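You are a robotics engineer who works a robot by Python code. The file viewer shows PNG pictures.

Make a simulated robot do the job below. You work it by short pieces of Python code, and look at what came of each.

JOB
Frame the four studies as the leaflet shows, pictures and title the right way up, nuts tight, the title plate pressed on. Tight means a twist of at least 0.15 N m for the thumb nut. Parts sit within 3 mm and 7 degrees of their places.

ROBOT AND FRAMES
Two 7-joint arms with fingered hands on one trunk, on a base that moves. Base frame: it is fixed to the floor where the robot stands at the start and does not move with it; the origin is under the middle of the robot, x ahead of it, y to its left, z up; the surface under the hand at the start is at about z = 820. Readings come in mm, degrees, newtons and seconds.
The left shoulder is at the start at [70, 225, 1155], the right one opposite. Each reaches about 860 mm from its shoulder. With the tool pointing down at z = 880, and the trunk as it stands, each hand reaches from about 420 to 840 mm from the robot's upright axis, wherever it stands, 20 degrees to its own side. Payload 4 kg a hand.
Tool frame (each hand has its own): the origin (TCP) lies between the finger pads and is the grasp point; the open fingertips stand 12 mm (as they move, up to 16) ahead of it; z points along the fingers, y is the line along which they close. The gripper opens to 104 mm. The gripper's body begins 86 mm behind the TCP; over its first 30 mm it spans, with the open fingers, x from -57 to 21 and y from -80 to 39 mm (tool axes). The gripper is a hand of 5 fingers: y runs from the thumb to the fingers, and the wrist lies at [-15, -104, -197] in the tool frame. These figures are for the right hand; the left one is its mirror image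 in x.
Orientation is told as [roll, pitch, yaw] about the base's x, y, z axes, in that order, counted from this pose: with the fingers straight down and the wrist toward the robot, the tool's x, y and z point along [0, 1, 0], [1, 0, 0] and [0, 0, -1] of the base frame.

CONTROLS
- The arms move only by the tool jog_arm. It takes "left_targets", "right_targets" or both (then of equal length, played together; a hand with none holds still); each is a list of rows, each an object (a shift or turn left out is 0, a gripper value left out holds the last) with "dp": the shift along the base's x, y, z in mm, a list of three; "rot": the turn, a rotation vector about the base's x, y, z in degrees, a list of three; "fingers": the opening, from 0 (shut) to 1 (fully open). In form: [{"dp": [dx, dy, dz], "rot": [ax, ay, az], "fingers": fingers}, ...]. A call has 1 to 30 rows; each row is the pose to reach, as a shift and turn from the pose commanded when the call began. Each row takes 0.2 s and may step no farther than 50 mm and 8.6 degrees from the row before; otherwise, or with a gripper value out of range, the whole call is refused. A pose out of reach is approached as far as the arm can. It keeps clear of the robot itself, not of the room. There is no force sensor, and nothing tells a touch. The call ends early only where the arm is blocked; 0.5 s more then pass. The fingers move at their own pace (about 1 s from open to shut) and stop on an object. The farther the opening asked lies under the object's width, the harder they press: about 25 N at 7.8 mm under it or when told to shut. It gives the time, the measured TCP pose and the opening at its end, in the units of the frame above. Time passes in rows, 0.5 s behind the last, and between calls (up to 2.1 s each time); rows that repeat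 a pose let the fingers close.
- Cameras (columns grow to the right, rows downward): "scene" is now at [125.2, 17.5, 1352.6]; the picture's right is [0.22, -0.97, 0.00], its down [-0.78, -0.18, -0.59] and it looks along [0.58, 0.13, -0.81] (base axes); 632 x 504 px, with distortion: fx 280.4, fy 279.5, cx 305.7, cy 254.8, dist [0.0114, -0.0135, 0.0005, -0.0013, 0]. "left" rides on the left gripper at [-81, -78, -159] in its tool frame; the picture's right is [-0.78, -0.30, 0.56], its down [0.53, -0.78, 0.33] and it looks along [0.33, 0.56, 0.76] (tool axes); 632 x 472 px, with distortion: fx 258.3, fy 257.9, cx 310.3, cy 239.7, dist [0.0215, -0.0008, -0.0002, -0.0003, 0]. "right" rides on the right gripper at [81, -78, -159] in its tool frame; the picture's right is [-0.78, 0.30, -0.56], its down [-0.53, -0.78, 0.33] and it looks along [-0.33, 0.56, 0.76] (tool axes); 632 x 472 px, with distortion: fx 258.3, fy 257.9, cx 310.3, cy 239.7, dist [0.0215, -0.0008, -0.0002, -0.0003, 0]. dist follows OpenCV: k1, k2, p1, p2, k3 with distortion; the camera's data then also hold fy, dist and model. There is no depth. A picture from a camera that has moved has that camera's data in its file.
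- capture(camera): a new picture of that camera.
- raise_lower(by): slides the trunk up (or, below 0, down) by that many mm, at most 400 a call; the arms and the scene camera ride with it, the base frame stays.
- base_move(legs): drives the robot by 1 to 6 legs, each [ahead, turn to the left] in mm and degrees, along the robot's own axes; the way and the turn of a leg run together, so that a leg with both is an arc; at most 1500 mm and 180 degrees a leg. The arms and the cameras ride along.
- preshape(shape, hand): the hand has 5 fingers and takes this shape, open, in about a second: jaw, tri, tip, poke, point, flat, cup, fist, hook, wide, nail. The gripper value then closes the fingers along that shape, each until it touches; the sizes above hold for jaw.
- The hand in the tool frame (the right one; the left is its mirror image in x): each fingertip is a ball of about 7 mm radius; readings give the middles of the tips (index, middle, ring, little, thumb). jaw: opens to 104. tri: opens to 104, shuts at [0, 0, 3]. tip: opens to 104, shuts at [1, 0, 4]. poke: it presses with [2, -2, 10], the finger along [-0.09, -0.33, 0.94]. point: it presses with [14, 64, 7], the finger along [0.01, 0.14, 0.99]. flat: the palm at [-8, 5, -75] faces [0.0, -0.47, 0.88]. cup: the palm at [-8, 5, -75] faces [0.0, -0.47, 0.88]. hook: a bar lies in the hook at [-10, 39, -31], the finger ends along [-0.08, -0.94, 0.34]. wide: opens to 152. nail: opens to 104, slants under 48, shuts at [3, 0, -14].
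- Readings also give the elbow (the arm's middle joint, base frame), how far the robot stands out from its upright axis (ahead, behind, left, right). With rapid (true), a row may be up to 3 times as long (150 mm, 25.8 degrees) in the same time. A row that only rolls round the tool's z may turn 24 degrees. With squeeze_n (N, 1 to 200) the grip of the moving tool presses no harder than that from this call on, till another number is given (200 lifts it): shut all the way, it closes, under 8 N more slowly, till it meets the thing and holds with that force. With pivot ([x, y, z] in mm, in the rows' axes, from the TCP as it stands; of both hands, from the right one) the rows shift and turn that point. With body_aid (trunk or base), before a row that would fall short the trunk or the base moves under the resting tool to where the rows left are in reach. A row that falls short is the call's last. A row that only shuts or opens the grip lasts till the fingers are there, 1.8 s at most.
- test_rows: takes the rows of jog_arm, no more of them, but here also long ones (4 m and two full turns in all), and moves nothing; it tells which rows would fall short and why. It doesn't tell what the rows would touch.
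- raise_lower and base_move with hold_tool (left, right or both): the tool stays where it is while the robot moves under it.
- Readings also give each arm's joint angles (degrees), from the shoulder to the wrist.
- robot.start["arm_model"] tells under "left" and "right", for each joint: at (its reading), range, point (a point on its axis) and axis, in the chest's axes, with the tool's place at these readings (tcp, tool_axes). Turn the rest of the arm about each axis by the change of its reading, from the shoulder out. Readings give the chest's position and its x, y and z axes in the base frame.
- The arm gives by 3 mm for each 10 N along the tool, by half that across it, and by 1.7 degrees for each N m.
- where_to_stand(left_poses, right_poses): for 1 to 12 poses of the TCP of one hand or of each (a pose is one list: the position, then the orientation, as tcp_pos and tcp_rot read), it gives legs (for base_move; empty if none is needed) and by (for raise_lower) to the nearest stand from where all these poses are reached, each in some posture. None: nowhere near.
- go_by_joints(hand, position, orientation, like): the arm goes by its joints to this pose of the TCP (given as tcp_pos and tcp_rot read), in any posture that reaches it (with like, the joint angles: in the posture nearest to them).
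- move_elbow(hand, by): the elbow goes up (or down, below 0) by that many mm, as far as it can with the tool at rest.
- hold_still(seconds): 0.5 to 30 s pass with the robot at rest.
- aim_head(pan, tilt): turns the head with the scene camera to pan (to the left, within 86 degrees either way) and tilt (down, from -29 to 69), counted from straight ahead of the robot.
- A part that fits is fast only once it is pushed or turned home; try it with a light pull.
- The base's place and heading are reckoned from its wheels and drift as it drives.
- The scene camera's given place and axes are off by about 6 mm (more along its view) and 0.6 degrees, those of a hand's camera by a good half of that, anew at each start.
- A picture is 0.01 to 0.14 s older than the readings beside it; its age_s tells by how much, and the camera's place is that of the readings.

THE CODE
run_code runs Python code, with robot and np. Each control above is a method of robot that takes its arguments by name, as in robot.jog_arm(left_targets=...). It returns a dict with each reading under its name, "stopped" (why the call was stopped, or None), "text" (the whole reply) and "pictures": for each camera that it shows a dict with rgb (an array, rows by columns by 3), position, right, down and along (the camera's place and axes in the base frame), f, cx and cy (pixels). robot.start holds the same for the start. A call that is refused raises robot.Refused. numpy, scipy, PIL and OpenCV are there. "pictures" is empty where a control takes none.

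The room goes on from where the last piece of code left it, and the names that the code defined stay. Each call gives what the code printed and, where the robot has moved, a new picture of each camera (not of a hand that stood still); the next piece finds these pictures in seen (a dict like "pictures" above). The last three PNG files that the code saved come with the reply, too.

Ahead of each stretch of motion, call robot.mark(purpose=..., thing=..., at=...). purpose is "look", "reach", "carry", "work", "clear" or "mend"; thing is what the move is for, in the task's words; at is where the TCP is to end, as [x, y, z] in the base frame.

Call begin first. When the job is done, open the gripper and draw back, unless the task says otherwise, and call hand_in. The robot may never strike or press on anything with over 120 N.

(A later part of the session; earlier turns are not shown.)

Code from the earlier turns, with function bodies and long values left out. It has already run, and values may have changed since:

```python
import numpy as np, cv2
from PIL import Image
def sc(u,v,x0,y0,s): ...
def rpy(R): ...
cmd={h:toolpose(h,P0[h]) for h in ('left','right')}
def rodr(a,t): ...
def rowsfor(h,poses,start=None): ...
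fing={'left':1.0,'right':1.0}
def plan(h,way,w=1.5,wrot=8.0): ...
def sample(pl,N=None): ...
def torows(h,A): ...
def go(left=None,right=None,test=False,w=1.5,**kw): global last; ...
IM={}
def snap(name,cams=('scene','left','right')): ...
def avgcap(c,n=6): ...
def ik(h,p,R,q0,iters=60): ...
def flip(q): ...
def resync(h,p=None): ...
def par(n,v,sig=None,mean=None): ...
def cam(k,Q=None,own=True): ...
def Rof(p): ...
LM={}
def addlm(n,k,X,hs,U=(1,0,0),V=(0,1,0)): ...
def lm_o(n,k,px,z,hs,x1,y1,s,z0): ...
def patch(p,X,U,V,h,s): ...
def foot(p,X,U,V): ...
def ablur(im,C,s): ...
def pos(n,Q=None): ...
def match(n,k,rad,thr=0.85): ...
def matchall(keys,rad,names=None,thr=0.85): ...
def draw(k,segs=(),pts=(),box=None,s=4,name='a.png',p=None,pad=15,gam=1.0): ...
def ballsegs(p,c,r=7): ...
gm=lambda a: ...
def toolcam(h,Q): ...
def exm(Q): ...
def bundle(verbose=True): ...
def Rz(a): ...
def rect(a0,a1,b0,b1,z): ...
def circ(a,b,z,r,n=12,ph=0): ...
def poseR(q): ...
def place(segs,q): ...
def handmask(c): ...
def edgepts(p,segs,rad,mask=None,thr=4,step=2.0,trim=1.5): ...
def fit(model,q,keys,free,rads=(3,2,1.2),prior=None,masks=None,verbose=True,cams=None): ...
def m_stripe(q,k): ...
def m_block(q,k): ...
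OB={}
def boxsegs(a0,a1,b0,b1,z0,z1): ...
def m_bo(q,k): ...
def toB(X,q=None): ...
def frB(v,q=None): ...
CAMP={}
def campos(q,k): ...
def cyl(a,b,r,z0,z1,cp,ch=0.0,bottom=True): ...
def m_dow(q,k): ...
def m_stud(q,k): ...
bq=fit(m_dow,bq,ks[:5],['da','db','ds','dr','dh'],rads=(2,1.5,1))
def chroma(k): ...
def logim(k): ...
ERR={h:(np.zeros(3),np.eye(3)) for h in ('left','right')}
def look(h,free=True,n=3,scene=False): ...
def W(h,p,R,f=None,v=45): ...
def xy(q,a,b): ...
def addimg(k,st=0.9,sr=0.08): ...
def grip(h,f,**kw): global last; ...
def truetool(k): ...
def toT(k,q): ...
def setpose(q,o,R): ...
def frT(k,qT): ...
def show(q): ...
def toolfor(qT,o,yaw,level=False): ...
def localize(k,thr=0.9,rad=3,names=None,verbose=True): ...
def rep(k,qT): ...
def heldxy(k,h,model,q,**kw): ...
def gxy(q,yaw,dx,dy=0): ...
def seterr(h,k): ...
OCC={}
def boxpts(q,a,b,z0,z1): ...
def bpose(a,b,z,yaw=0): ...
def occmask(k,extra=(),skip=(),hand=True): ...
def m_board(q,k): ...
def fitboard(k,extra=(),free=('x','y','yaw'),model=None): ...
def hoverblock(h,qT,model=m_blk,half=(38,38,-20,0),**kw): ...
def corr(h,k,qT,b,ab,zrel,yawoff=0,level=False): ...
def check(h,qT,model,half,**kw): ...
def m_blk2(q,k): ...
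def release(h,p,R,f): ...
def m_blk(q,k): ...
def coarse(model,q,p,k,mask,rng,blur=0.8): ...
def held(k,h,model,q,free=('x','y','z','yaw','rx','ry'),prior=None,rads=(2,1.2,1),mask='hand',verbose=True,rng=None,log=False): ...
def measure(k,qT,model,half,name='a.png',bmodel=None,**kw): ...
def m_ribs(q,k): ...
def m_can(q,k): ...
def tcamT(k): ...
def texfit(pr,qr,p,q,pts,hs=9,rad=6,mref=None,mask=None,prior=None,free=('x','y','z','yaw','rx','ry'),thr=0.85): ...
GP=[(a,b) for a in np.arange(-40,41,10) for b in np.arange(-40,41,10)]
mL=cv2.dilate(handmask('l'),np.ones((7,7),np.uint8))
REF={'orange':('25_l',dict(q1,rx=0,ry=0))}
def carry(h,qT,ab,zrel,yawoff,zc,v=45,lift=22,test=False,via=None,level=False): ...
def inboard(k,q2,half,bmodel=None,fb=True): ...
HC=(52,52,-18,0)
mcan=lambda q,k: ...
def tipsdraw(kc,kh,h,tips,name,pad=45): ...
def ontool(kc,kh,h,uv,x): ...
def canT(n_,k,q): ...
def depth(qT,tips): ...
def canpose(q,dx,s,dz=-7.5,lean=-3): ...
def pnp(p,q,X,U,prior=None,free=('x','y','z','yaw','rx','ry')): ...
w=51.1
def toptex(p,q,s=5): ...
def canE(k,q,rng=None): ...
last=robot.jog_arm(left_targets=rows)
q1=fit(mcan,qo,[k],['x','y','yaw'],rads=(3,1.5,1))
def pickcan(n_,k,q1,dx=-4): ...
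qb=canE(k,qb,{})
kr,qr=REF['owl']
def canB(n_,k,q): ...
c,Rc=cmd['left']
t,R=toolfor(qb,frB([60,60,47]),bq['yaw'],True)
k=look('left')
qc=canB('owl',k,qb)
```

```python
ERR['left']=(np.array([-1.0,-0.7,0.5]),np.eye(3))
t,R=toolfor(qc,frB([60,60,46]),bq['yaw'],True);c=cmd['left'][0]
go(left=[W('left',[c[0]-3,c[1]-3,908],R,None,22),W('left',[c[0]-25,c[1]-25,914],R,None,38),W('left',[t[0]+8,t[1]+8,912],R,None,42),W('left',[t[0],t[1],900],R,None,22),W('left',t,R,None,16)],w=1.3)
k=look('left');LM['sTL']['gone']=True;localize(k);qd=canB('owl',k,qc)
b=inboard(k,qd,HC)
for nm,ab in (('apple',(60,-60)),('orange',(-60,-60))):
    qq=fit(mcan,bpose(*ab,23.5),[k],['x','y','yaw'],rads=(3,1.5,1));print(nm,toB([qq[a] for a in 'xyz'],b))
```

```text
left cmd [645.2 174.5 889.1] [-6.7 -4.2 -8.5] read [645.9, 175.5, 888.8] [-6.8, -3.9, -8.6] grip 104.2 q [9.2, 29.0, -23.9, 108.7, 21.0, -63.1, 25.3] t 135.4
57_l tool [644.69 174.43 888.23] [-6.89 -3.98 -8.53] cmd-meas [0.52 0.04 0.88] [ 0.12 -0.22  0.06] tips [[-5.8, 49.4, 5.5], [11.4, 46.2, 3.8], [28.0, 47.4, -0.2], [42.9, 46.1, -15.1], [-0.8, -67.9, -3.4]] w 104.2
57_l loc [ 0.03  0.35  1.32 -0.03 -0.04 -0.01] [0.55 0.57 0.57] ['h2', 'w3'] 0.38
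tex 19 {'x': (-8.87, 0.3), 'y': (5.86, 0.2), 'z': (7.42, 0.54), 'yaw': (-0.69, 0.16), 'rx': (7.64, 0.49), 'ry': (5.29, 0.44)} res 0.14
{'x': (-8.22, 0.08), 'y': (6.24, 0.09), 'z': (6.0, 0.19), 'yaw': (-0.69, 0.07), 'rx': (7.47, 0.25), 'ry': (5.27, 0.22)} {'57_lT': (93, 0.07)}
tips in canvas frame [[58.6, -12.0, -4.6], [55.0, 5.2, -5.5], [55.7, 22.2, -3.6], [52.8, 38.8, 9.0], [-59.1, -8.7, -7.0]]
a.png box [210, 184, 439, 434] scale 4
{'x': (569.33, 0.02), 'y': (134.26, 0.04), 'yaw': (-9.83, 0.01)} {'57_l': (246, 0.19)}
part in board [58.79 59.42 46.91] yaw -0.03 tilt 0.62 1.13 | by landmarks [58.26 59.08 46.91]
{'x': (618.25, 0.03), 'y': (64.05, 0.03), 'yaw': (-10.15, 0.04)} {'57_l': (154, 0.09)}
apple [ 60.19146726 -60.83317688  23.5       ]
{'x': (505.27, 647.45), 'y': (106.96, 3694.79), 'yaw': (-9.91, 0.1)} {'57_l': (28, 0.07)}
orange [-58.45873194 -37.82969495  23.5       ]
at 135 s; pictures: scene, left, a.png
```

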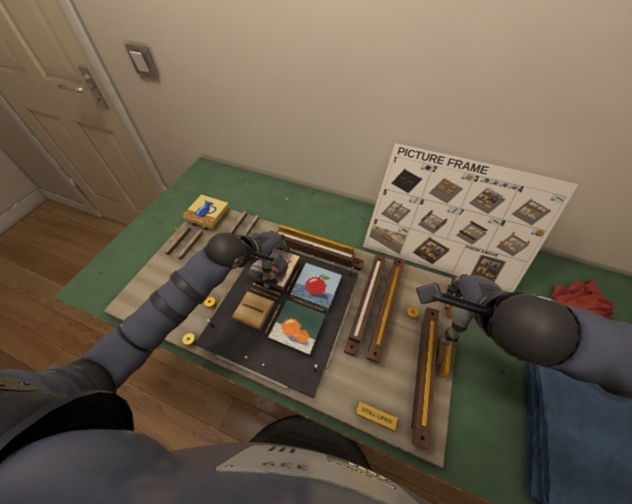

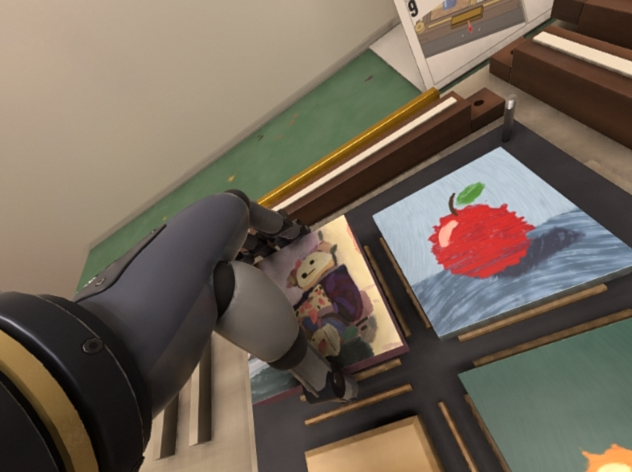

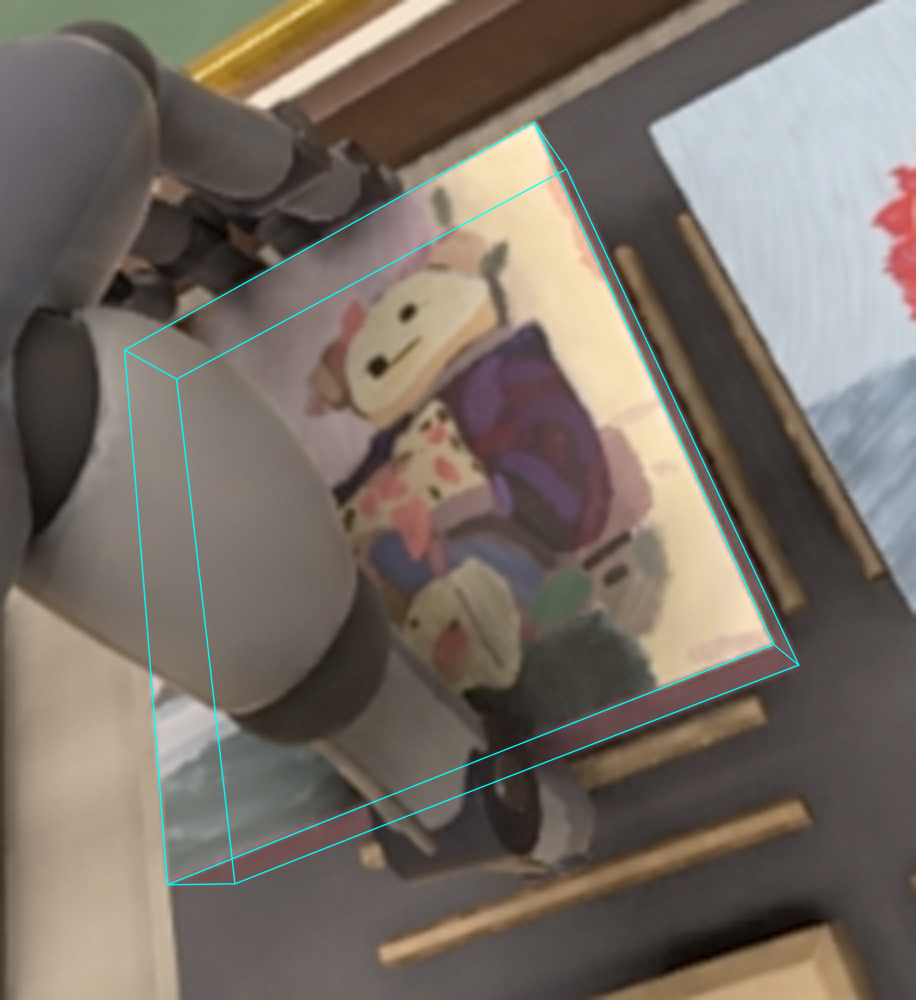

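```python
p_,R_=corr('left',k,qd,dict(bq,x=569.5,y=134.4),(60.3,60),23.5,level=True)
go(left=[(p_+[0,0,18],R_,None,8),(p_+[0,0,-0.5],R_,None,6)],w=0.8)
k=look('left',free=False);localize(k);qe=canB('owl',k,qd)
b=inboard(k,qe,HC)
o=toB([frT(k,qe)[a] for a in 'xyz'],b)
if o[2]<25.5:
    OCC['cTL']=boxpts(bpose(60,60,24),52,52,-18,0)
    robot.mark(purpose='clear',thing='pink study',at=[*map(float,p_[:2]),905])
    grip('left',0.85,squeeze_n=200)
    qo=dict(OB['jug'],rx=0,ry=0)
    t,R=canpose(qo,0,-4,-8.5,-2.5);c,Rc=cmd['left']
    robot.mark(purpose='reach',thing='study of the jug',at=[*map(float,t)])
    ERR['left']=(np.array([-1.0,-1,0.7]),np.eye(3))
    go(left=[(c+[0,0,22],Rc,None,10),(c+[10,15,58],Rc,None,30),W('left',t+[-15,-22,65],R,0.76,45),W('left',t+[0,0,42],R,None,22),W('left',t+[0,0,22],R,None,12)])
    k=look('left',scene=True);localize(k)
    q1=fit(mcan,qo,[k],['x','y','yaw'],rads=(3,1.5,1));REF['jug']=(k,q1)
    depth(toT(k,q1),last['left_fingertips']);draw(k,place(mcan(q1,k),q1),name='b.png')
```

```text
left cmd [647.1 174.7 865.4] [-7.4 -5.3 -8.5] read [648.6, 174.6, 865.8] [-7.2, -5.3, -8.6] grip 105.6 q [7.7, 28.3, -24.2, 105.2, 20.0, -57.4, 24.3] t 136.7
58_l tool [647.83 174.16 864.55] [-7.35 -5.18 -8.6 ] cmd-meas [-0.69  0.54  0.89] [-0.05 -0.11  0.08] tips [[-5.1, 50.2, 4.5], [11.4, 46.2, 3.8], [27.0, 47.2, -0.4], [42.9, 46.1, -15.1], [-0.5, -68.1, -4.3]] w 105.6
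no landmarks
tex 19 {'x': (-8.97, 0.3), 'y': (5.94, 0.2), 'z': (7.63, 0.54), 'yaw': (-0.36, 0.16), 'rx': (7.01, 0.47), 'ry': (5.59, 0.43)} res 0.12
{'x': (-8.39, 0.07), 'y': (6.15, 0.08), 'z': (6.72, 0.18), 'yaw': (-0.42, 0.06), 'rx': (7.01, 0.22), 'ry': (5.52, 0.19)} {'58_lT': (94, 0.07)}
tips in canvas frame [[59.5, -11.4, -4.2], [55.3, 5.0, -5.9], [55.8, 21.0, -3.5], [53.2, 38.5, 8.9], [-59.2, -8.0, -7.2]]
a.png box [210, 183, 439, 435] scale 4
{'x': (569.82, 0.02), 'y': (133.9, 0.08), 'yaw': (-9.98, 0.02)} {'58_l': (238, 0.25)}
part in board [60.8  59.91 22.35] yaw 0.27 tilt -0.28 0.24 | by landmarks [60.98 59.14 22.35]
left grip 129.9 [[-6.1, 73.1, -5.5], [11.1, 71.5, -4.6], [26.4, 72.1, -7.7], [42.5, 65.1, -24.8], [0.2, -73.1, -5.8]] [648.7, 174.9, 865.5] None t 138.2
left cmd [807.8 453.5 886.2] [-0.  -2.5 -9.7] read [807.4, 454.6, 884.7] [0.1, -2.6, -9.9] grip 115.6 q [43.1, 35.1, -19.4, 43.9, 57.6, -49.8, -30.5] t 141.6
59_l tool [808.84 454.12 885.52] [-0.06 -2.4  -9.95] cmd-meas [-1.05 -0.58  0.64] [ 0.05 -0.11  0.26] tips [[-5.9, 64.2, -0.3], [11.0, 65.2, 1.3], [27.1, 66.3, -2.9], [43.5, 61.6, -22.5], [-0.9, -64.7, -2.3]] w 115.6
no landmarks
{'x': (810.67, 0.06), 'y': (457.76, 0.05), 'yaw': (-9.65, 0.07)} {'59_l': (95, 0.18)}
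tips in canvas frame [[62.9, -10.1, 16.6], [64.1, 6.8, 15.0], [65.1, 22.9, 19.2], [59.6, 39.3, 38.6], [-65.9, -4.5, 13.1]]
b.png box [243, 193, 422, 401] scale 5
at 142 s; pictures: scene, left, a.png, b.png
```

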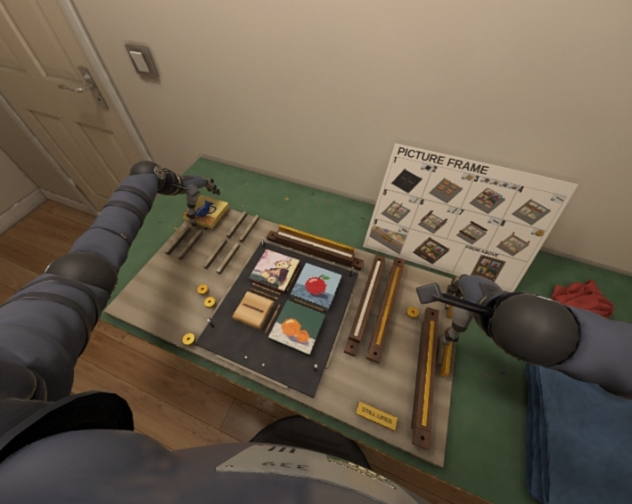

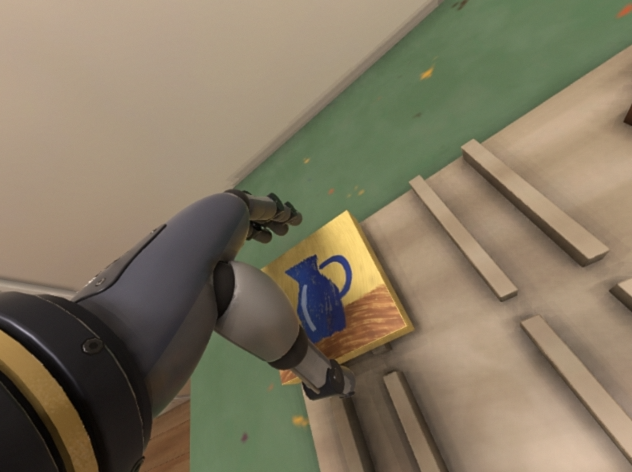

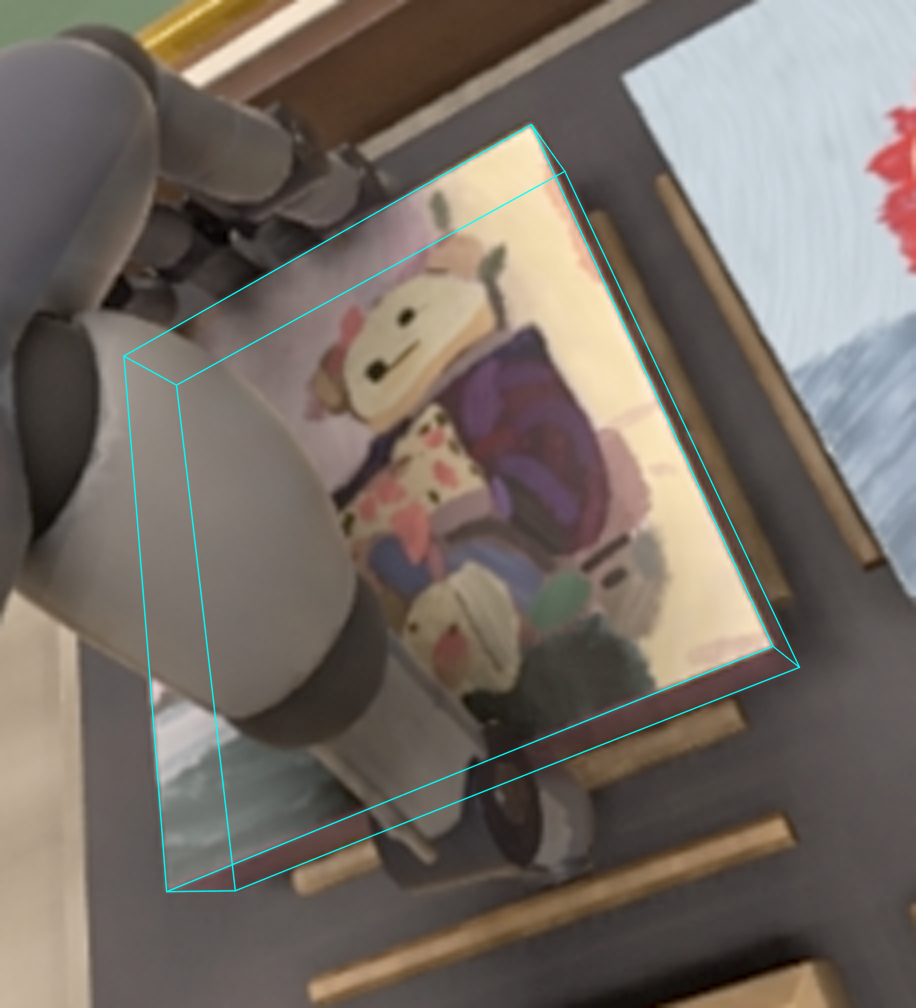

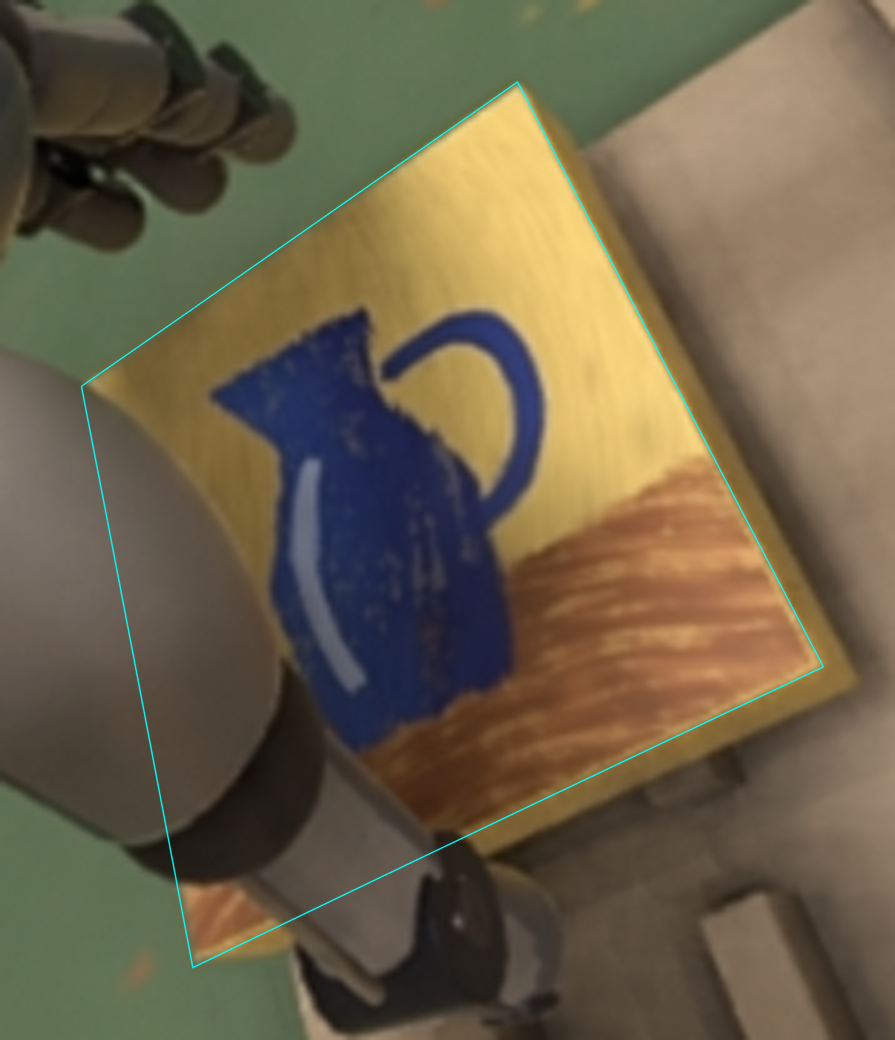

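```python
seterr('left',k);t,R=canpose(q1,-1.5,-4,-8.5,-2.5)
go(left=[W('left',t+[0,0,18],R,None,6),W('left',t+[0,0,2],R,None,8),W('left',t,R,0.715,2)],w=1)
print(last['left_fingertips'])
grip('left',0,squeeze_n=3);LM['jug']['gone']=True
k=look('left',free=False)
qa=canB('jug',k,toT(k,q1));print(show(frT(k,qa)))
robot.mark(purpose='carry',thing='study of the jug to the near left block',at=[*map(float,frB([-60,55,18]))])
c=cmd['left'][0];go(left=[(c+[0,0,1],None,None,0.7),(c+[0,0,10],None,None,4)],w=0.8)
k=look('left');qb=canB('jug',k,qa);print(show(frT(k,qb)))
```

```text
left cmd [807.5 453.5 864.1] [ 0.1 -2.6 -9.4] read [807.9, 454.6, 864.9] [0.0, -2.5, -9.4] grip 95.7 q [43.9, 33.2, -19.1, 38.8, 58.2, -46.9, -33.7] t 143.6
[[-6.3, 60.0, 1.9], [10.8, 57.9, 3.5], [26.9, 58.3, 0.0], [41.8, 52.4, -16.5], [0.1, -55.4, 2.2]]
left grip 101.0 [[-6.4, 58.9, 2.9], [11.2, 56.0, 3.9], [26.7, 56.9, 1.5], [42.3, 50.3, -15.0], [-0.1, -60.6, 0.5]] [809.4, 454.2, 865.0] None t 144.3
60_l tool [808.88 454.39 866.22] [-0.02 -2.63 -9.45] cmd-meas [-1.42 -0.9  -2.12] [0.09 0.02 0.06] tips [[-6.4, 58.9, 2.9], [11.2, 56.0, 3.9], [26.7, 56.9, 1.5], [42.3, 50.3, -15.0], [-0.1, -60.6, 0.5]] w 101.0
tex 19 {'x': (1.14, 0.34), 'y': (4.46, 0.21), 'z': (6.8, 0.53), 'yaw': (-0.19, 0.16), 'rx': (0.62, 0.43), 'ry': (2.07, 0.38)} res 0.36
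{'x': (2.29, 0.11), 'y': (5.06, 0.11), 'z': (4.82, 0.23), 'yaw': (-0.62, 0.07), 'rx': (1.5, 0.28), 'ry': (1.02, 0.28)} {'60_lT': (83, 0.1)}
tips in canvas frame [[56.9, -11.0, -6.4], [53.8, 6.5, -7.9], [54.5, 22.1, -5.9], [47.4, 38.0, 10.0], [-62.7, -6.0, -6.3]]
a.png box [211, 168, 434, 415] scale 4
{'x': 811.75, 'y': 459.04, 'z': 871.14, 'yaw': -10.07, 'rx': 1.51, 'ry': -1.61}
left cmd [807.5 453.5 874.1] [ 0.1 -2.6 -9.4] read [807.8, 455.7, 874.4] [0.1, -2.3, -9.4] grip 97.8 q [43.4, 34.1, -19.2, 41.5, 57.4, -48.3, -31.6] t 145.9
61_l tool [806.27 454.99 875.15] [-0.12 -2.34 -9.36] cmd-meas [ 1.2  -1.5  -1.05] [ 0.14 -0.28 -0.02] tips [[-6.0, 58.2, 3.5], [11.2, 56.0, 3.9], [26.4, 56.5, 0.1], [42.3, 50.3, -15.0], [0.4, -60.1, 1.0]] w 97.8
tex 24 {'x': (-0.29, 0.24), 'y': (3.79, 0.16), 'z': (1.47, 0.41), 'yaw': (0.16, 0.13), 'rx': (0.03, 0.33), 'ry': (-1.68, 0.34)} res 0.16
{'x': (0.02, 0.1), 'y': (4.0, 0.12), 'z': (0.56, 0.23), 'yaw': (0.05, 0.07), 'rx': (0.03, 0.3), 'ry': (-1.63, 0.31)} {'61_lT': (83, 0.08)}
tips in canvas frame [[58.0, -10.1, -5.7], [55.8, 7.1, -6.1], [56.5, 22.3, -2.3], [50.7, 38.3, 13.0], [-60.1, -3.6, 0.2]]
a.png box [215, 169, 440, 418] scale 4
{'x': 806.92, 'y': 458.94, 'z': 875.7, 'yaw': -9.31, 'rx': -0.1, 'ry': -3.97}
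at 146 s; pictures: scene, left, a.png
```

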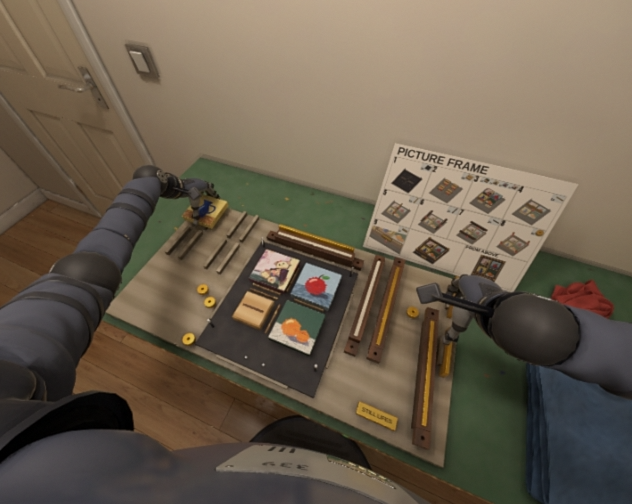

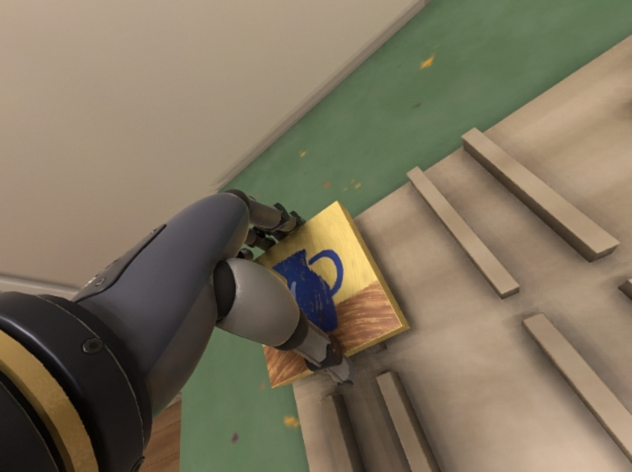

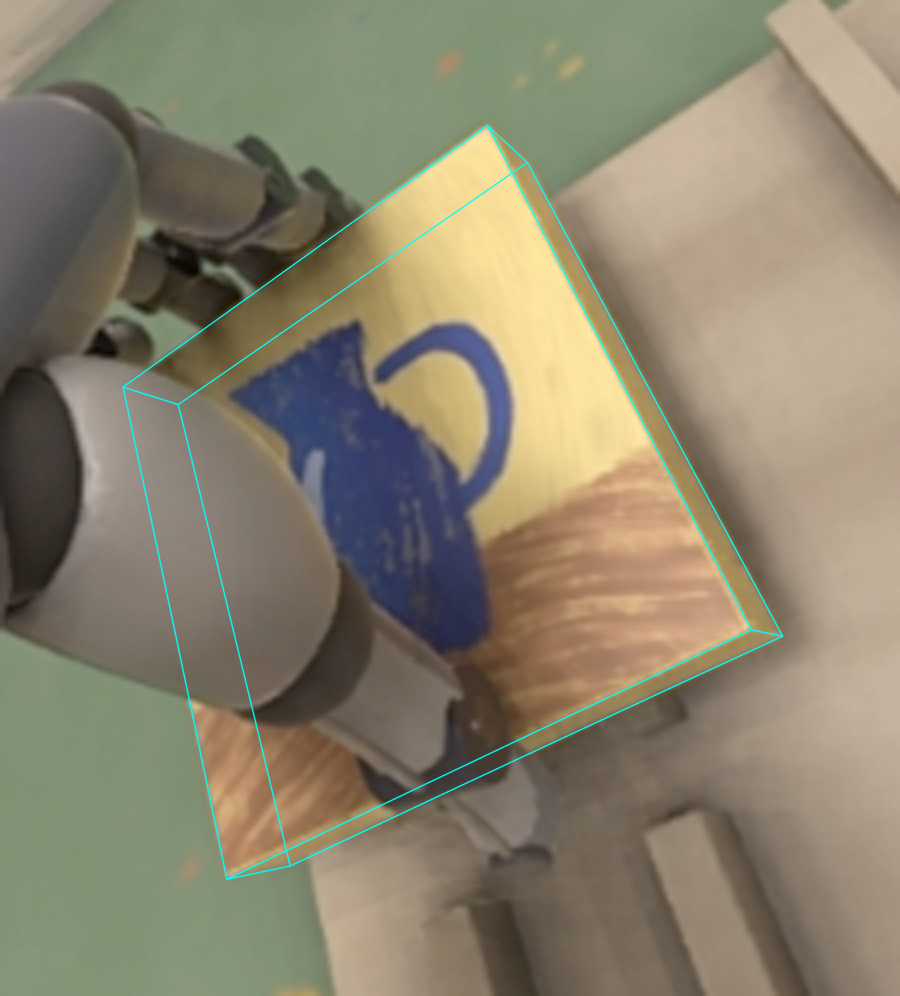

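```python
robot.mark(purpose='mend',thing='study of the jug: grip anew',at=[*map(float,t)])
c,Rc=cmd['left']
go(left=[(c+[0,0,-6],None,None,4)],w=0.5)
grip('left',0.8,squeeze_n=200)
k=look('left')
q2=coarse(mcan,q1,cam(k),k,handmask('l'),{'x':np.arange(-8,8.1,1),'y':np.arange(-4,4.1,1),'yaw':np.arange(-3,3.1,1)})
q2=fit(mcan,q2,[k],['x','y','z','yaw'],rads=(2,1.5,1),prior={'z':(872.1,.7)});depth(toT(k,q2),last['left_fingertips'])
seterr('left',k);t,R=canpose(q2,-0.5,-4,-8.5,-3)
go(left=[W('left',t,R,None,4)],w=0.8)
grip('left',0,squeeze_n=3)
k=look('left',free=False)
qa=canB('jug',k,toT(k,q2));print(show(frT(k,qa)))
robot.mark(purpose='carry',thing='study of the jug to the near left block',at=[*map(float,frB([-60,55,18]))])
c=cmd['left'][0];go(left=[(c+[0,0,1],None,None,0.7),(c+[0,0,9],None,None,4)],w=0.8)
k=look('left');qb=canB('jug',k,qa);print(show(frT(k,qb)))
```

```text
left cmd [807.5 453.5 868.1] [ 0.1 -2.6 -9.4] read [810.5, 454.6, 871.6] [0.2, -2.2, -9.4] grip 97.8 q [43.9, 33.6, -19.2, 39.9, 57.6, -47.8, -32.6] t 146.6
left grip 117.8 [[-6.4, 65.5, 0.7], [10.2, 68.3, -0.5], [28.2, 68.8, -4.8], [41.7, 60.2, -21.3], [0.6, -68.1, -2.7]] [807.2, 454.7, 867.5] None t 148.1
62_l tool [808.07 454.77 866.91] [-0.09 -2.49 -9.44] cmd-meas [-0.6  -1.28  1.19] [ 0.13 -0.13  0.05] tips [[-6.4, 65.5, 0.7], [10.2, 68.3, -0.5], [28.2, 68.8, -4.8], [41.7, 60.2, -21.3], [0.6, -68.1, -2.7]] w 117.8
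{'x': (808.95, 0.08), 'y': (459.11, 0.06), 'z': (870.71, 0.16), 'yaw': (-9.65, 0.06)} {'62_l': (78, 0.07)}
tips in canvas frame [[65.4, -10.6, -1.6], [68.0, 6.0, -0.3], [68.3, 24.0, 3.9], [58.9, 37.5, 20.0], [-68.3, -4.1, -4.1]]
left cmd [807.2 454.  863.4] [ 0.2 -3.1 -9.6] read [809.6, 456.2, 863.1] [0.2, -2.9, -9.4] grip 117.8 q [43.3, 33.3, -18.7, 39.2, 58.4, -46.4, -34.1] t 149.0
left grip 106.8 [[-6.7, 58.1, 3.6], [10.9, 54.0, 4.1], [27.2, 53.2, -0.1], [43.0, 51.7, -16.0], [0.5, -63.9, -1.0]] [809.3, 456.3, 862.7] None t 150.1
63_l tool [808.25 456.24 862.81] [ 0.15 -2.86 -9.33] cmd-meas [-1.06 -2.27  0.59] [-0.03 -0.24 -0.27] tips [[-6.7, 58.1, 3.6], [10.9, 54.0, 4.1], [27.2, 53.2, -0.1], [43.0, 51.7, -16.0], [0.5, -63.9, -1.0]] w 106.8
tex 20 {'x': (-2.62, 0.3), 'y': (3.18, 0.2), 'z': (8.61, 0.5), 'yaw': (-0.99, 0.15), 'rx': (0.25, 0.32), 'ry': (2.27, 0.35)} res 0.32
{'x': (-1.82, 0.09), 'y': (3.62, 0.11), 'z': (7.13, 0.21), 'yaw': (-1.36, 0.07), 'rx': (1.22, 0.28), 'ry': (1.27, 0.28)} {'63_lT': (84, 0.11)}
tips in canvas frame [[60.4, -9.1, -9.2], [55.9, 8.4, -10.2], [54.6, 24.7, -6.3], [52.4, 40.8, 9.2], [-61.8, -4.8, -7.4]]
a.png box [212, 169, 438, 421] scale 4
{'x': 806.69, 'y': 460.15, 'z': 869.84, 'yaw': -10.69, 'rx': 1.44, 'ry': -1.59}
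left cmd [807.2 454.  872.4] [ 0.2 -3.1 -9.6] read [807.8, 454.3, 872.8] [0.3, -2.9, -9.3] grip 102.1 q [42.6, 34.2, -18.9, 42.1, 57.5, -47.6, -31.7] t 151.6
64_l tool [807.71 456.22 872.18] [ 0.22 -2.78 -9.31] cmd-meas [-0.53 -2.25  0.21] [-0.12 -0.32 -0.31] tips [[-5.6, 56.6, 2.7], [10.5, 51.9, 3.5], [27.5, 51.4, -0.2], [43.3, 55.4, -18.4], [0.1, -62.8, -0.6]] w 102.1
tex 21 {'x': (-2.69, 0.29), 'y': (3.06, 0.19), 'z': (8.37, 0.5), 'yaw': (0.28, 0.14), 'rx': (1.92, 0.33), 'ry': (3.22, 0.34)} res 0.27
{'x': (-1.75, 0.1), 'y': (3.52, 0.1), 'z': (6.7, 0.22), 'yaw': (-0.1, 0.07), 'rx': (3.07, 0.31), 'ry': (2.2, 0.29)} {'64_lT': (85, 0.11)}
tips in canvas frame [[58.7, -9.4, -6.7], [54.0, 6.6, -8.5], [53.3, 23.8, -5.7], [56.6, 40.6, 11.7], [-60.8, -4.0, -8.2]]
a.png box [211, 171, 438, 422] scale 4
{'x': 806.23, 'y': 460.01, 'z': 878.81, 'yaw': -9.4, 'rx': 3.29, 'ry': -0.58}
at 152 s; pictures: scene, left, a.png
```

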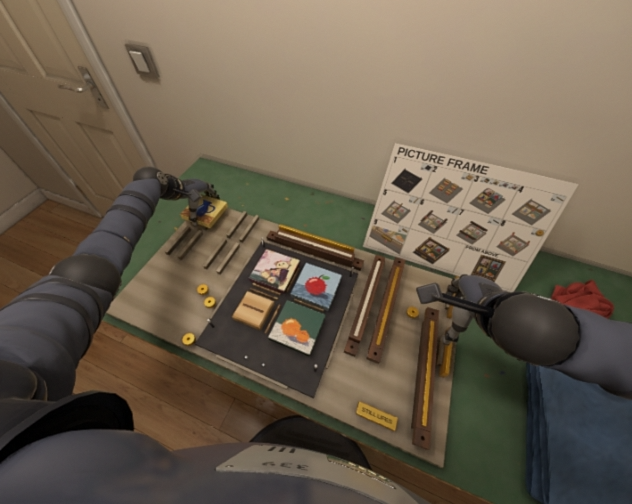

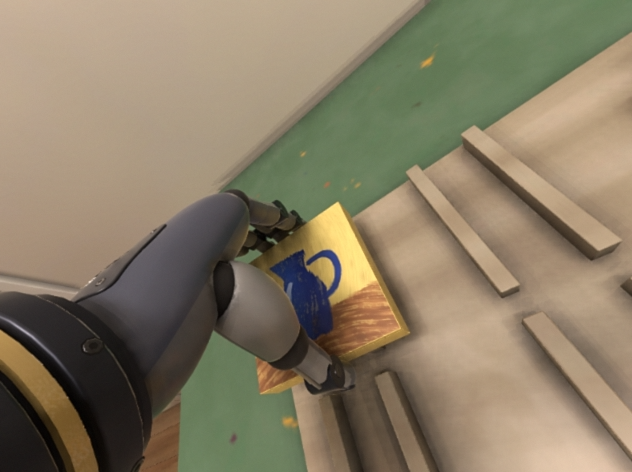

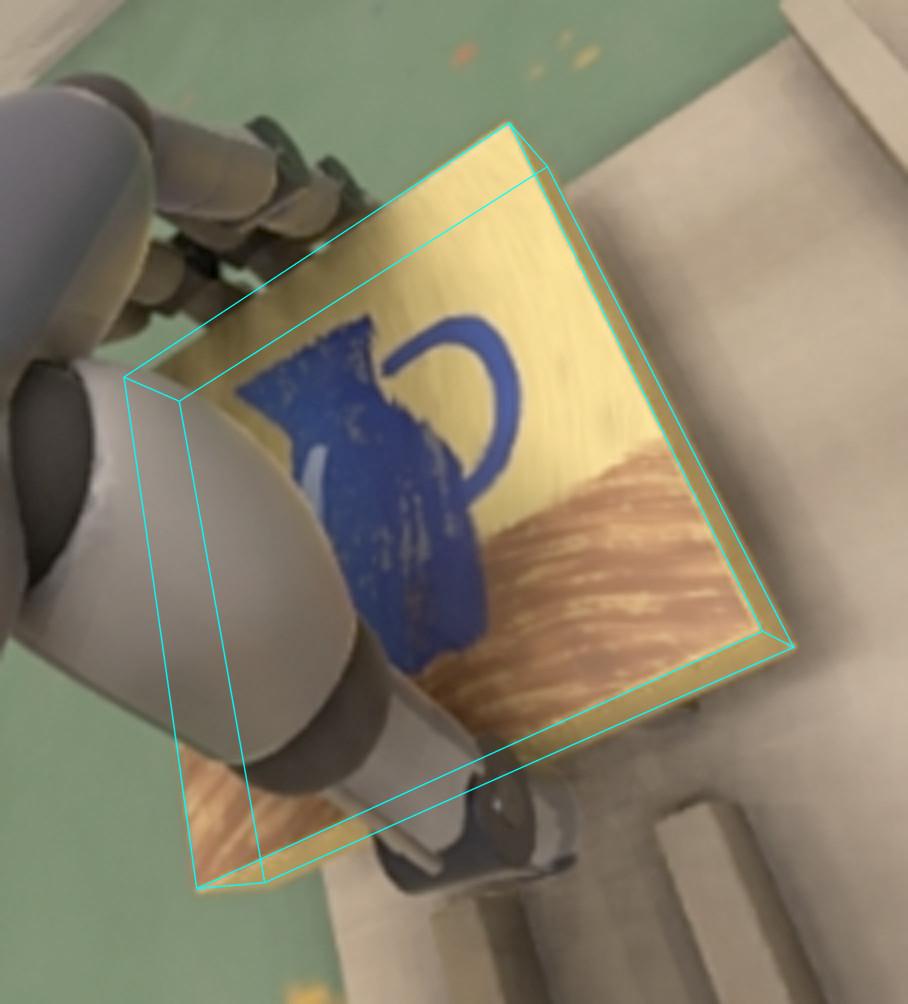

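```python
ERR['left']=(np.array([-0.8,-0.7,0.5]),np.eye(3))
qp=dict(qb,rx=qb['rx']+1)
t,R=toolfor(qp,frB([-60.5,60,47]),bq['yaw'],True);c,Rc=cmd['left']
go(left=[(c+[0,0,16],Rc,None,14),W('left',[c[0]-18,c[1]-14,906],R,None,30),W('left',[t[0]+10,t[1]+14,906],R,None,42),W('left',t+[0,0,8],R,None,22),W('left',t,R,None,14)],w=1.5)
k=look('left');LM['sBL']['gone']=True;localize(k);qd=canB('jug',k,qb)
b=inboard(k,qd,HC)
for nm,ab in (('apple',(60,-60)),('orange',(-60,-60)),('owl',(60,60))):
    qq=fit(mcan,bpose(*ab,23.3),[k],['x','y','yaw'],rads=(3,1.5,1),masks={k:occmask(k,[boxpts(frT(k,qd),*HC)],skip=list(OCC))});print(nm,toB([qq[a] for a in 'xyz'],b))
```

```text
left cmd [521.1 199.2 888.4] [-4.1 -2.2 -9.7] read [521.0, 200.4, 888.6] [-3.8, -2.1, -9.8] grip 100.8 q [-13.2, 36.4, -17.3, 128.7, 15.4, -63.9, 28.4] t 154.9
65_l tool [521.05 201.07 886.9 ] [-3.9  -2.09 -9.58] cmd-meas [ 0.02 -1.84  1.54] [-0.19 -0.06 -0.12] tips [[-5.1, 55.4, 4.0], [10.5, 51.9, 3.5], [27.2, 52.7, 0.1], [43.0, 58.5, -18.9], [0.0, -61.4, 0.3]] w 100.8
65_l loc [-0.09 -0.53  0.93 -0.04 -0.04 -0.02] [0.48 0.51 0.46] ['h1', 'w1', 'h2'] 0.24
tex 21 {'x': (-2.63, 0.3), 'y': (2.75, 0.2), 'z': (6.92, 0.55), 'yaw': (0.72, 0.16), 'rx': (6.46, 0.37), 'ry': (3.67, 0.36)} res 0.46
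{'x': (-2.68, 0.11), 'y': (2.61, 0.1), 'z': (7.45, 0.22), 'yaw': (0.63, 0.07), 'rx': (6.59, 0.35), 'ry': (4.38, 0.29)} {'65_lT': (86, 0.12)}
tips in canvas frame [[58.7, -9.1, -6.0], [55.3, 6.5, -7.5], [56.1, 23.4, -6.0], [60.6, 41.3, 11.5], [-58.0, -3.3, -11.9]]
a.png box [210, 174, 440, 424] scale 4
{'x': (569.13, 0.04), 'y': (134.47, 0.05), 'yaw': (-9.94, 0.02)} {'65_l': (212, 0.16)}
part in board [-61.68  59.75  47.71] yaw 0.67 tilt 2.63 2.28 | by landmarks [-62.31  59.44  47.71]
{'x': (618.62, 0.07), 'y': (63.86, 0.04), 'yaw': (-10.17, 0.07)} {'65_l': (153, 0.16)}
apple [ 60.93565109 -61.0044201   23.3       ]
{'x': (500.65, 0.05), 'y': (85.75, 0.03), 'yaw': (-9.89, 0.06)} {'65_l': (129, 0.13)}
orange [-59.04151597 -59.80875302  23.3       ]
{'x': (641.35, 0.13), 'y': (183.2, 0.08), 'yaw': (-9.56, 0.13)} {'65_l': (72, 0.09)}
owl [62.71845088 60.47004818 23.3       ]
at 155 s; pictures: scene, left, a.png
```

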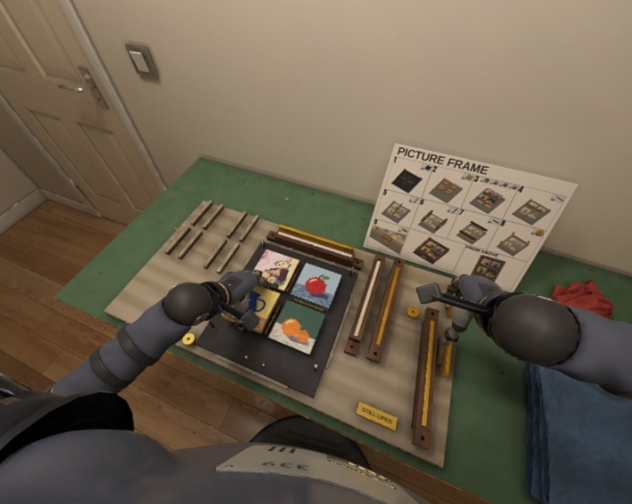

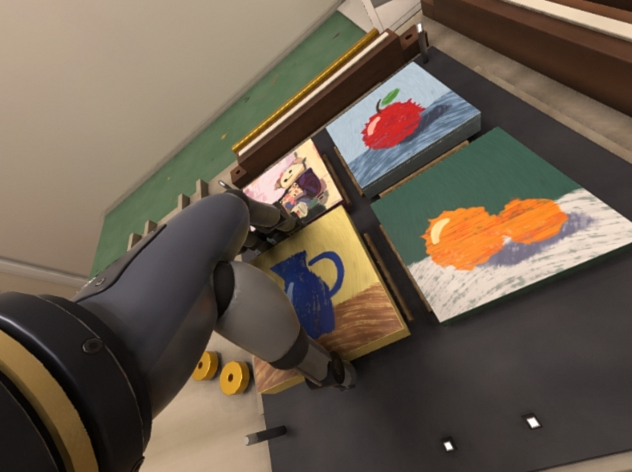

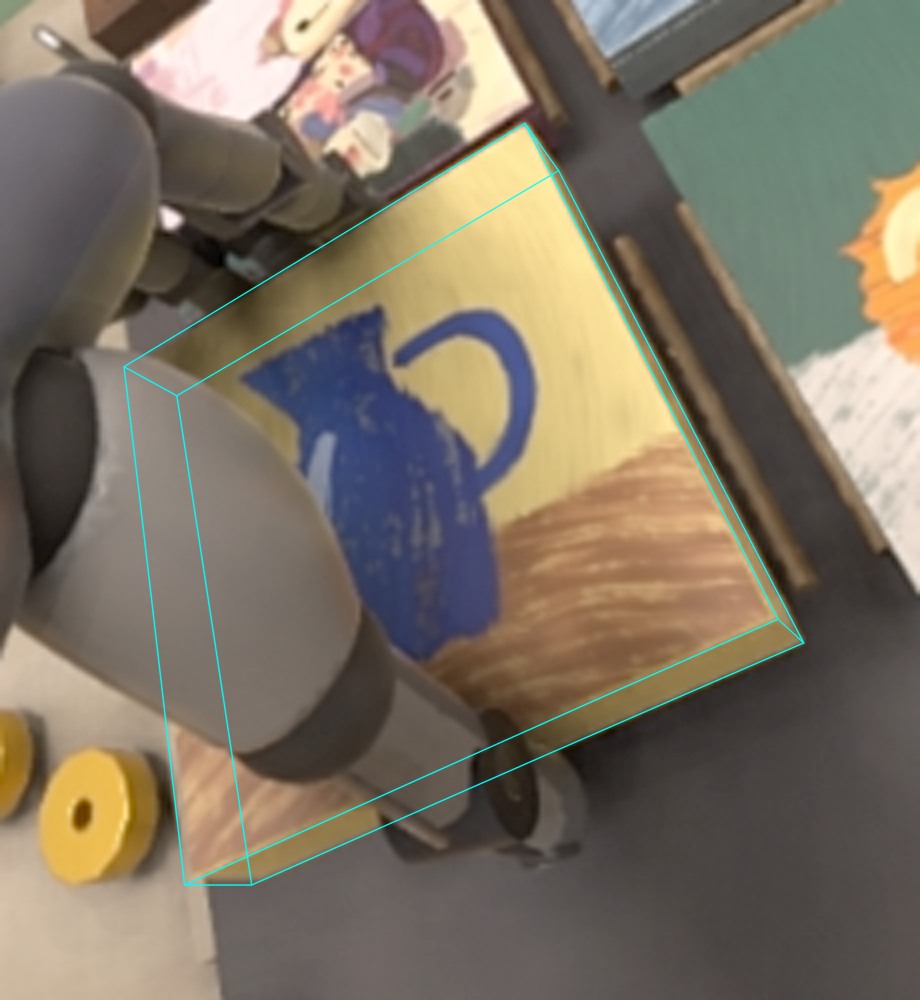

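```python
import inspect
print(cmd['left'][0], rpy(cmd['left'][1]), fing, k, qd, b)
p_,R_=corr('left',k,qd,dict(bq,x=569.4,y=134.55),(-60,60),23.5,level=True)
print(p_, rpy(R_))
```

```text
[521.07206748 199.23236568 888.43495867] [-4.07566858 -2.18264231 -9.69296435] {'left': 0.0, 'right': 0.7799999999999999} 65_l {'x': -2.683889405549144, 'y': 2.6052526126108506, 'z': 7.454822430183544, 'yaw': 0.6308255652096139, 'w': 51.1, 'w2': 51.1, 'rx': 6.588327848879606, 'ry': 4.376850693349048} {'x': 569.1339442639662, 'y': 134.4667097875273, 'z': 847.3, 'yaw': -9.941191605344368, 'A1': 150, 'A2': 184, 'B': 150, 'ro': 7.756514130168435, 'rz': 4.2, 'rr': 2.0, 'da': 60, 'db': 60, 'ds': 20, 'dr': 4.0, 'dh': 10.3, 'sa': 133, 'sb': 133, 'sr': 2.85, 'sh': 40.5, 'rw': 1.840335962927747, 'rw2': 1.4690164084926298, 'rh': 5.083902033402646}
[523.22743203 198.8920648  864.49489611] [ -6.69935844  -4.47348311 -10.16824843]
at 155 s; pictures: none, as the robot has not moved
```

```python
robot.mark(purpose='carry',thing='jug study (canvas)',at=[float(v) for v in p_])
go(left=[(p_+[0,0,18],R_,None,8),(p_+[0,0,-0.5],R_,None,6)],w=0.8)
k=look('left',free=False);localize(k)
q2=canB('jug',k,qd);print(q2);b=inboard(k,q2,HC)
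Image.fromarray(IM[k]['rgb'].astype(np.uint8)).resize((1264,944)).save('a.png')
```

```text
left cmd [523.2 198.9 864. ] [ -6.7  -4.5 -10.2] read [524.0, 201.4, 864.9] [-6.6, -4.3, -10.4] grip 101.3 q [-16.2, 36.5, -16.6, 124.5, 16.6, -54.1, 27.0] t 156.3
66_l tool [523.03 201.21 866.21] [ -6.69  -4.59 -10.2 ] cmd-meas [ 0.2  -2.32 -2.22] [0.01 0.12 0.04] tips [[-6.0, 55.6, 4.2], [10.5, 51.9, 3.5], [27.2, 52.7, 0.1], [43.0, 58.5, -18.9], [-0.4, -61.8, -0.6]] w 101.3
no landmarks
tex 24 {'x': (-2.76, 0.27), 'y': (2.45, 0.18), 'z': (8.01, 0.51), 'yaw': (0.9, 0.15), 'rx': (6.95, 0.4), 'ry': (3.98, 0.34)} res 0.33
{'x': (-2.08, 0.1), 'y': (2.72, 0.09), 'z': (6.9, 0.21), 'yaw': (0.46, 0.07), 'rx': (6.65, 0.34), 'ry': (4.2, 0.27)} {'66_lT': (87, 0.08)}
tips in canvas frame [[58.3, -9.9, -5.7], [54.7, 6.6, -7.2], [55.3, 23.5, -5.7], [59.9, 41.4, 11.7], [-59.1, -3.9, -10.3]]
a.png box [210, 174, 439, 423] scale 4
{'x': -2.0796775518427104, 'y': 2.721154609372779, 'z': 6.89884829418629, 'yaw': 0.4577971267437771, 'w': 51.1, 'w2': 51.1, 'rx': 6.651368808274484, 'ry': 4.200480083767071}
{'x': (569.98, 0.03), 'y': (135.35, 0.06), 'yaw': (-9.91, 0.02)} {'66_l': (218, 0.14)}
part in board [-60.16  60.31  25.26] yaw -0.33 tilt -0.05 -0.37 | by landmarks [-60.15  60.99  25.26]
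at 156 s; pictures: scene, left, a.png
```

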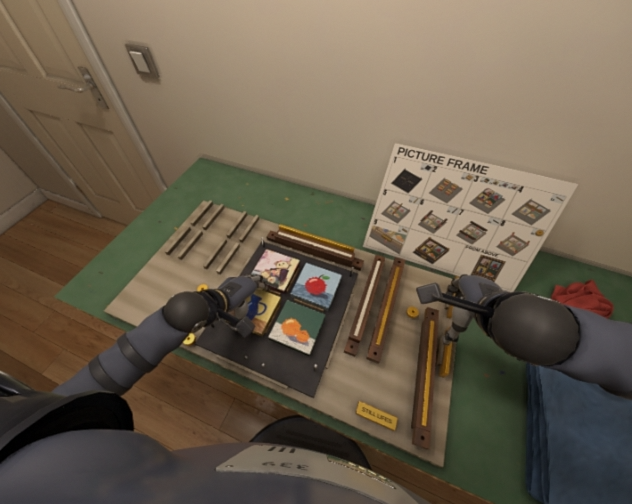

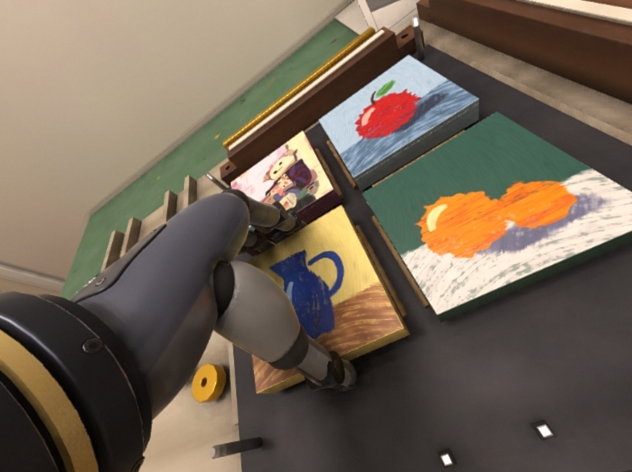

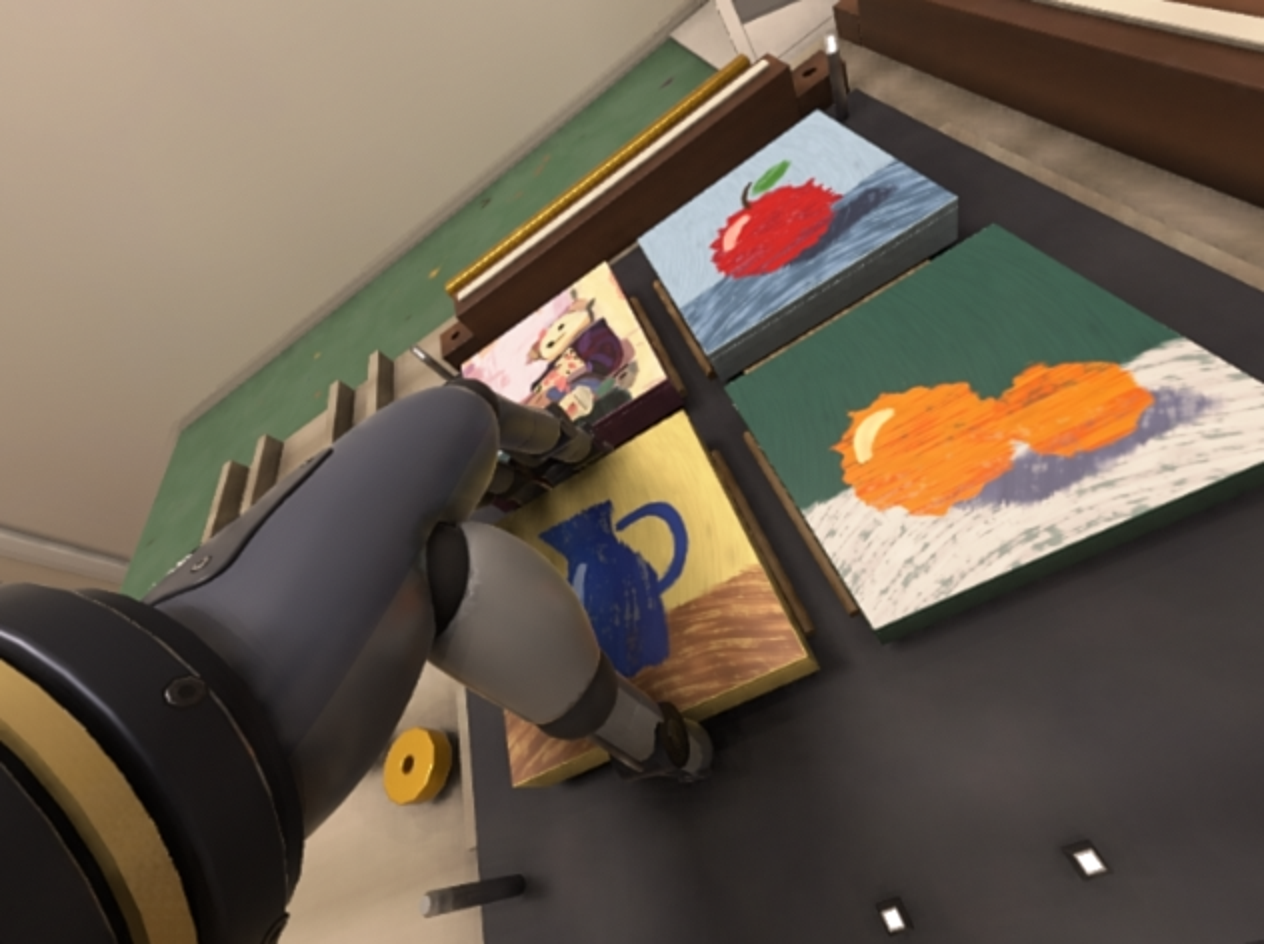

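```python
a_=Rz(bq['yaw'])@[1,0,0]
p0=cmd['left'][0].copy()
go(left=[(p0+[0,0,-1.8],None,None,4)],w=0.3)
robot.mark(purpose='clear',thing='jug study (canvas)',at=[float(v) for v in p0-4.5*a_+[0,0,30]])
p1=p0+[0,0,-1.8]
r=robot.jog_arm(left_targets=rowsfor('left',[(p1-1.5*a_,cmd['left'][1],0.72),(p1-3*a_,cmd['left'][1],0.72),(p1-4*a_,cmd['left'][1],0.72),(p1-4*a_,cmd['left'][1],0.72)]),squeeze_n=200);last=r
cmd['left']=(p1-4*a_,cmd['left'][1]);fing['left']=0.72
print(r['left_tcp_pos'],r['left_fingertips'],r['left_grip_width'])
k=look('left',free=False)
Image.fromarray(IM[k]['rgb'].astype(np.uint8)).resize((1264,944)).save('a.png')
```

```text
left cmd [523.2 198.9 862.2] [ -6.7  -4.5 -10.2] read [524.3, 201.3, 864.6] [-6.6, -4.7, -10.2] grip 100.9 q [-16.1, 36.4, -16.6, 124.3, 16.6, -54.0, 27.0] t 156.9
[519.2, 200.6, 862.4] [[-5.9, 60.9, 1.9], [10.9, 55.9, 3.4], [27.4, 57.0, -0.3], [42.6, 60.7, -22.2], [0.6, -71.7, -5.2]] 127.7
67_l tool [519.26 200.77 863.  ] [ -6.74  -4.44 -10.18] cmd-meas [ 0.03 -1.19 -0.81] [ 0.04 -0.04  0.02] tips [[-5.9, 60.9, 1.9], [10.9, 55.9, 3.4], [27.4, 57.0, -0.3], [42.6, 60.7, -22.2], [0.6, -71.7, -5.2]] w 127.7
at 158 s; pictures: scene, left, a.png
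```

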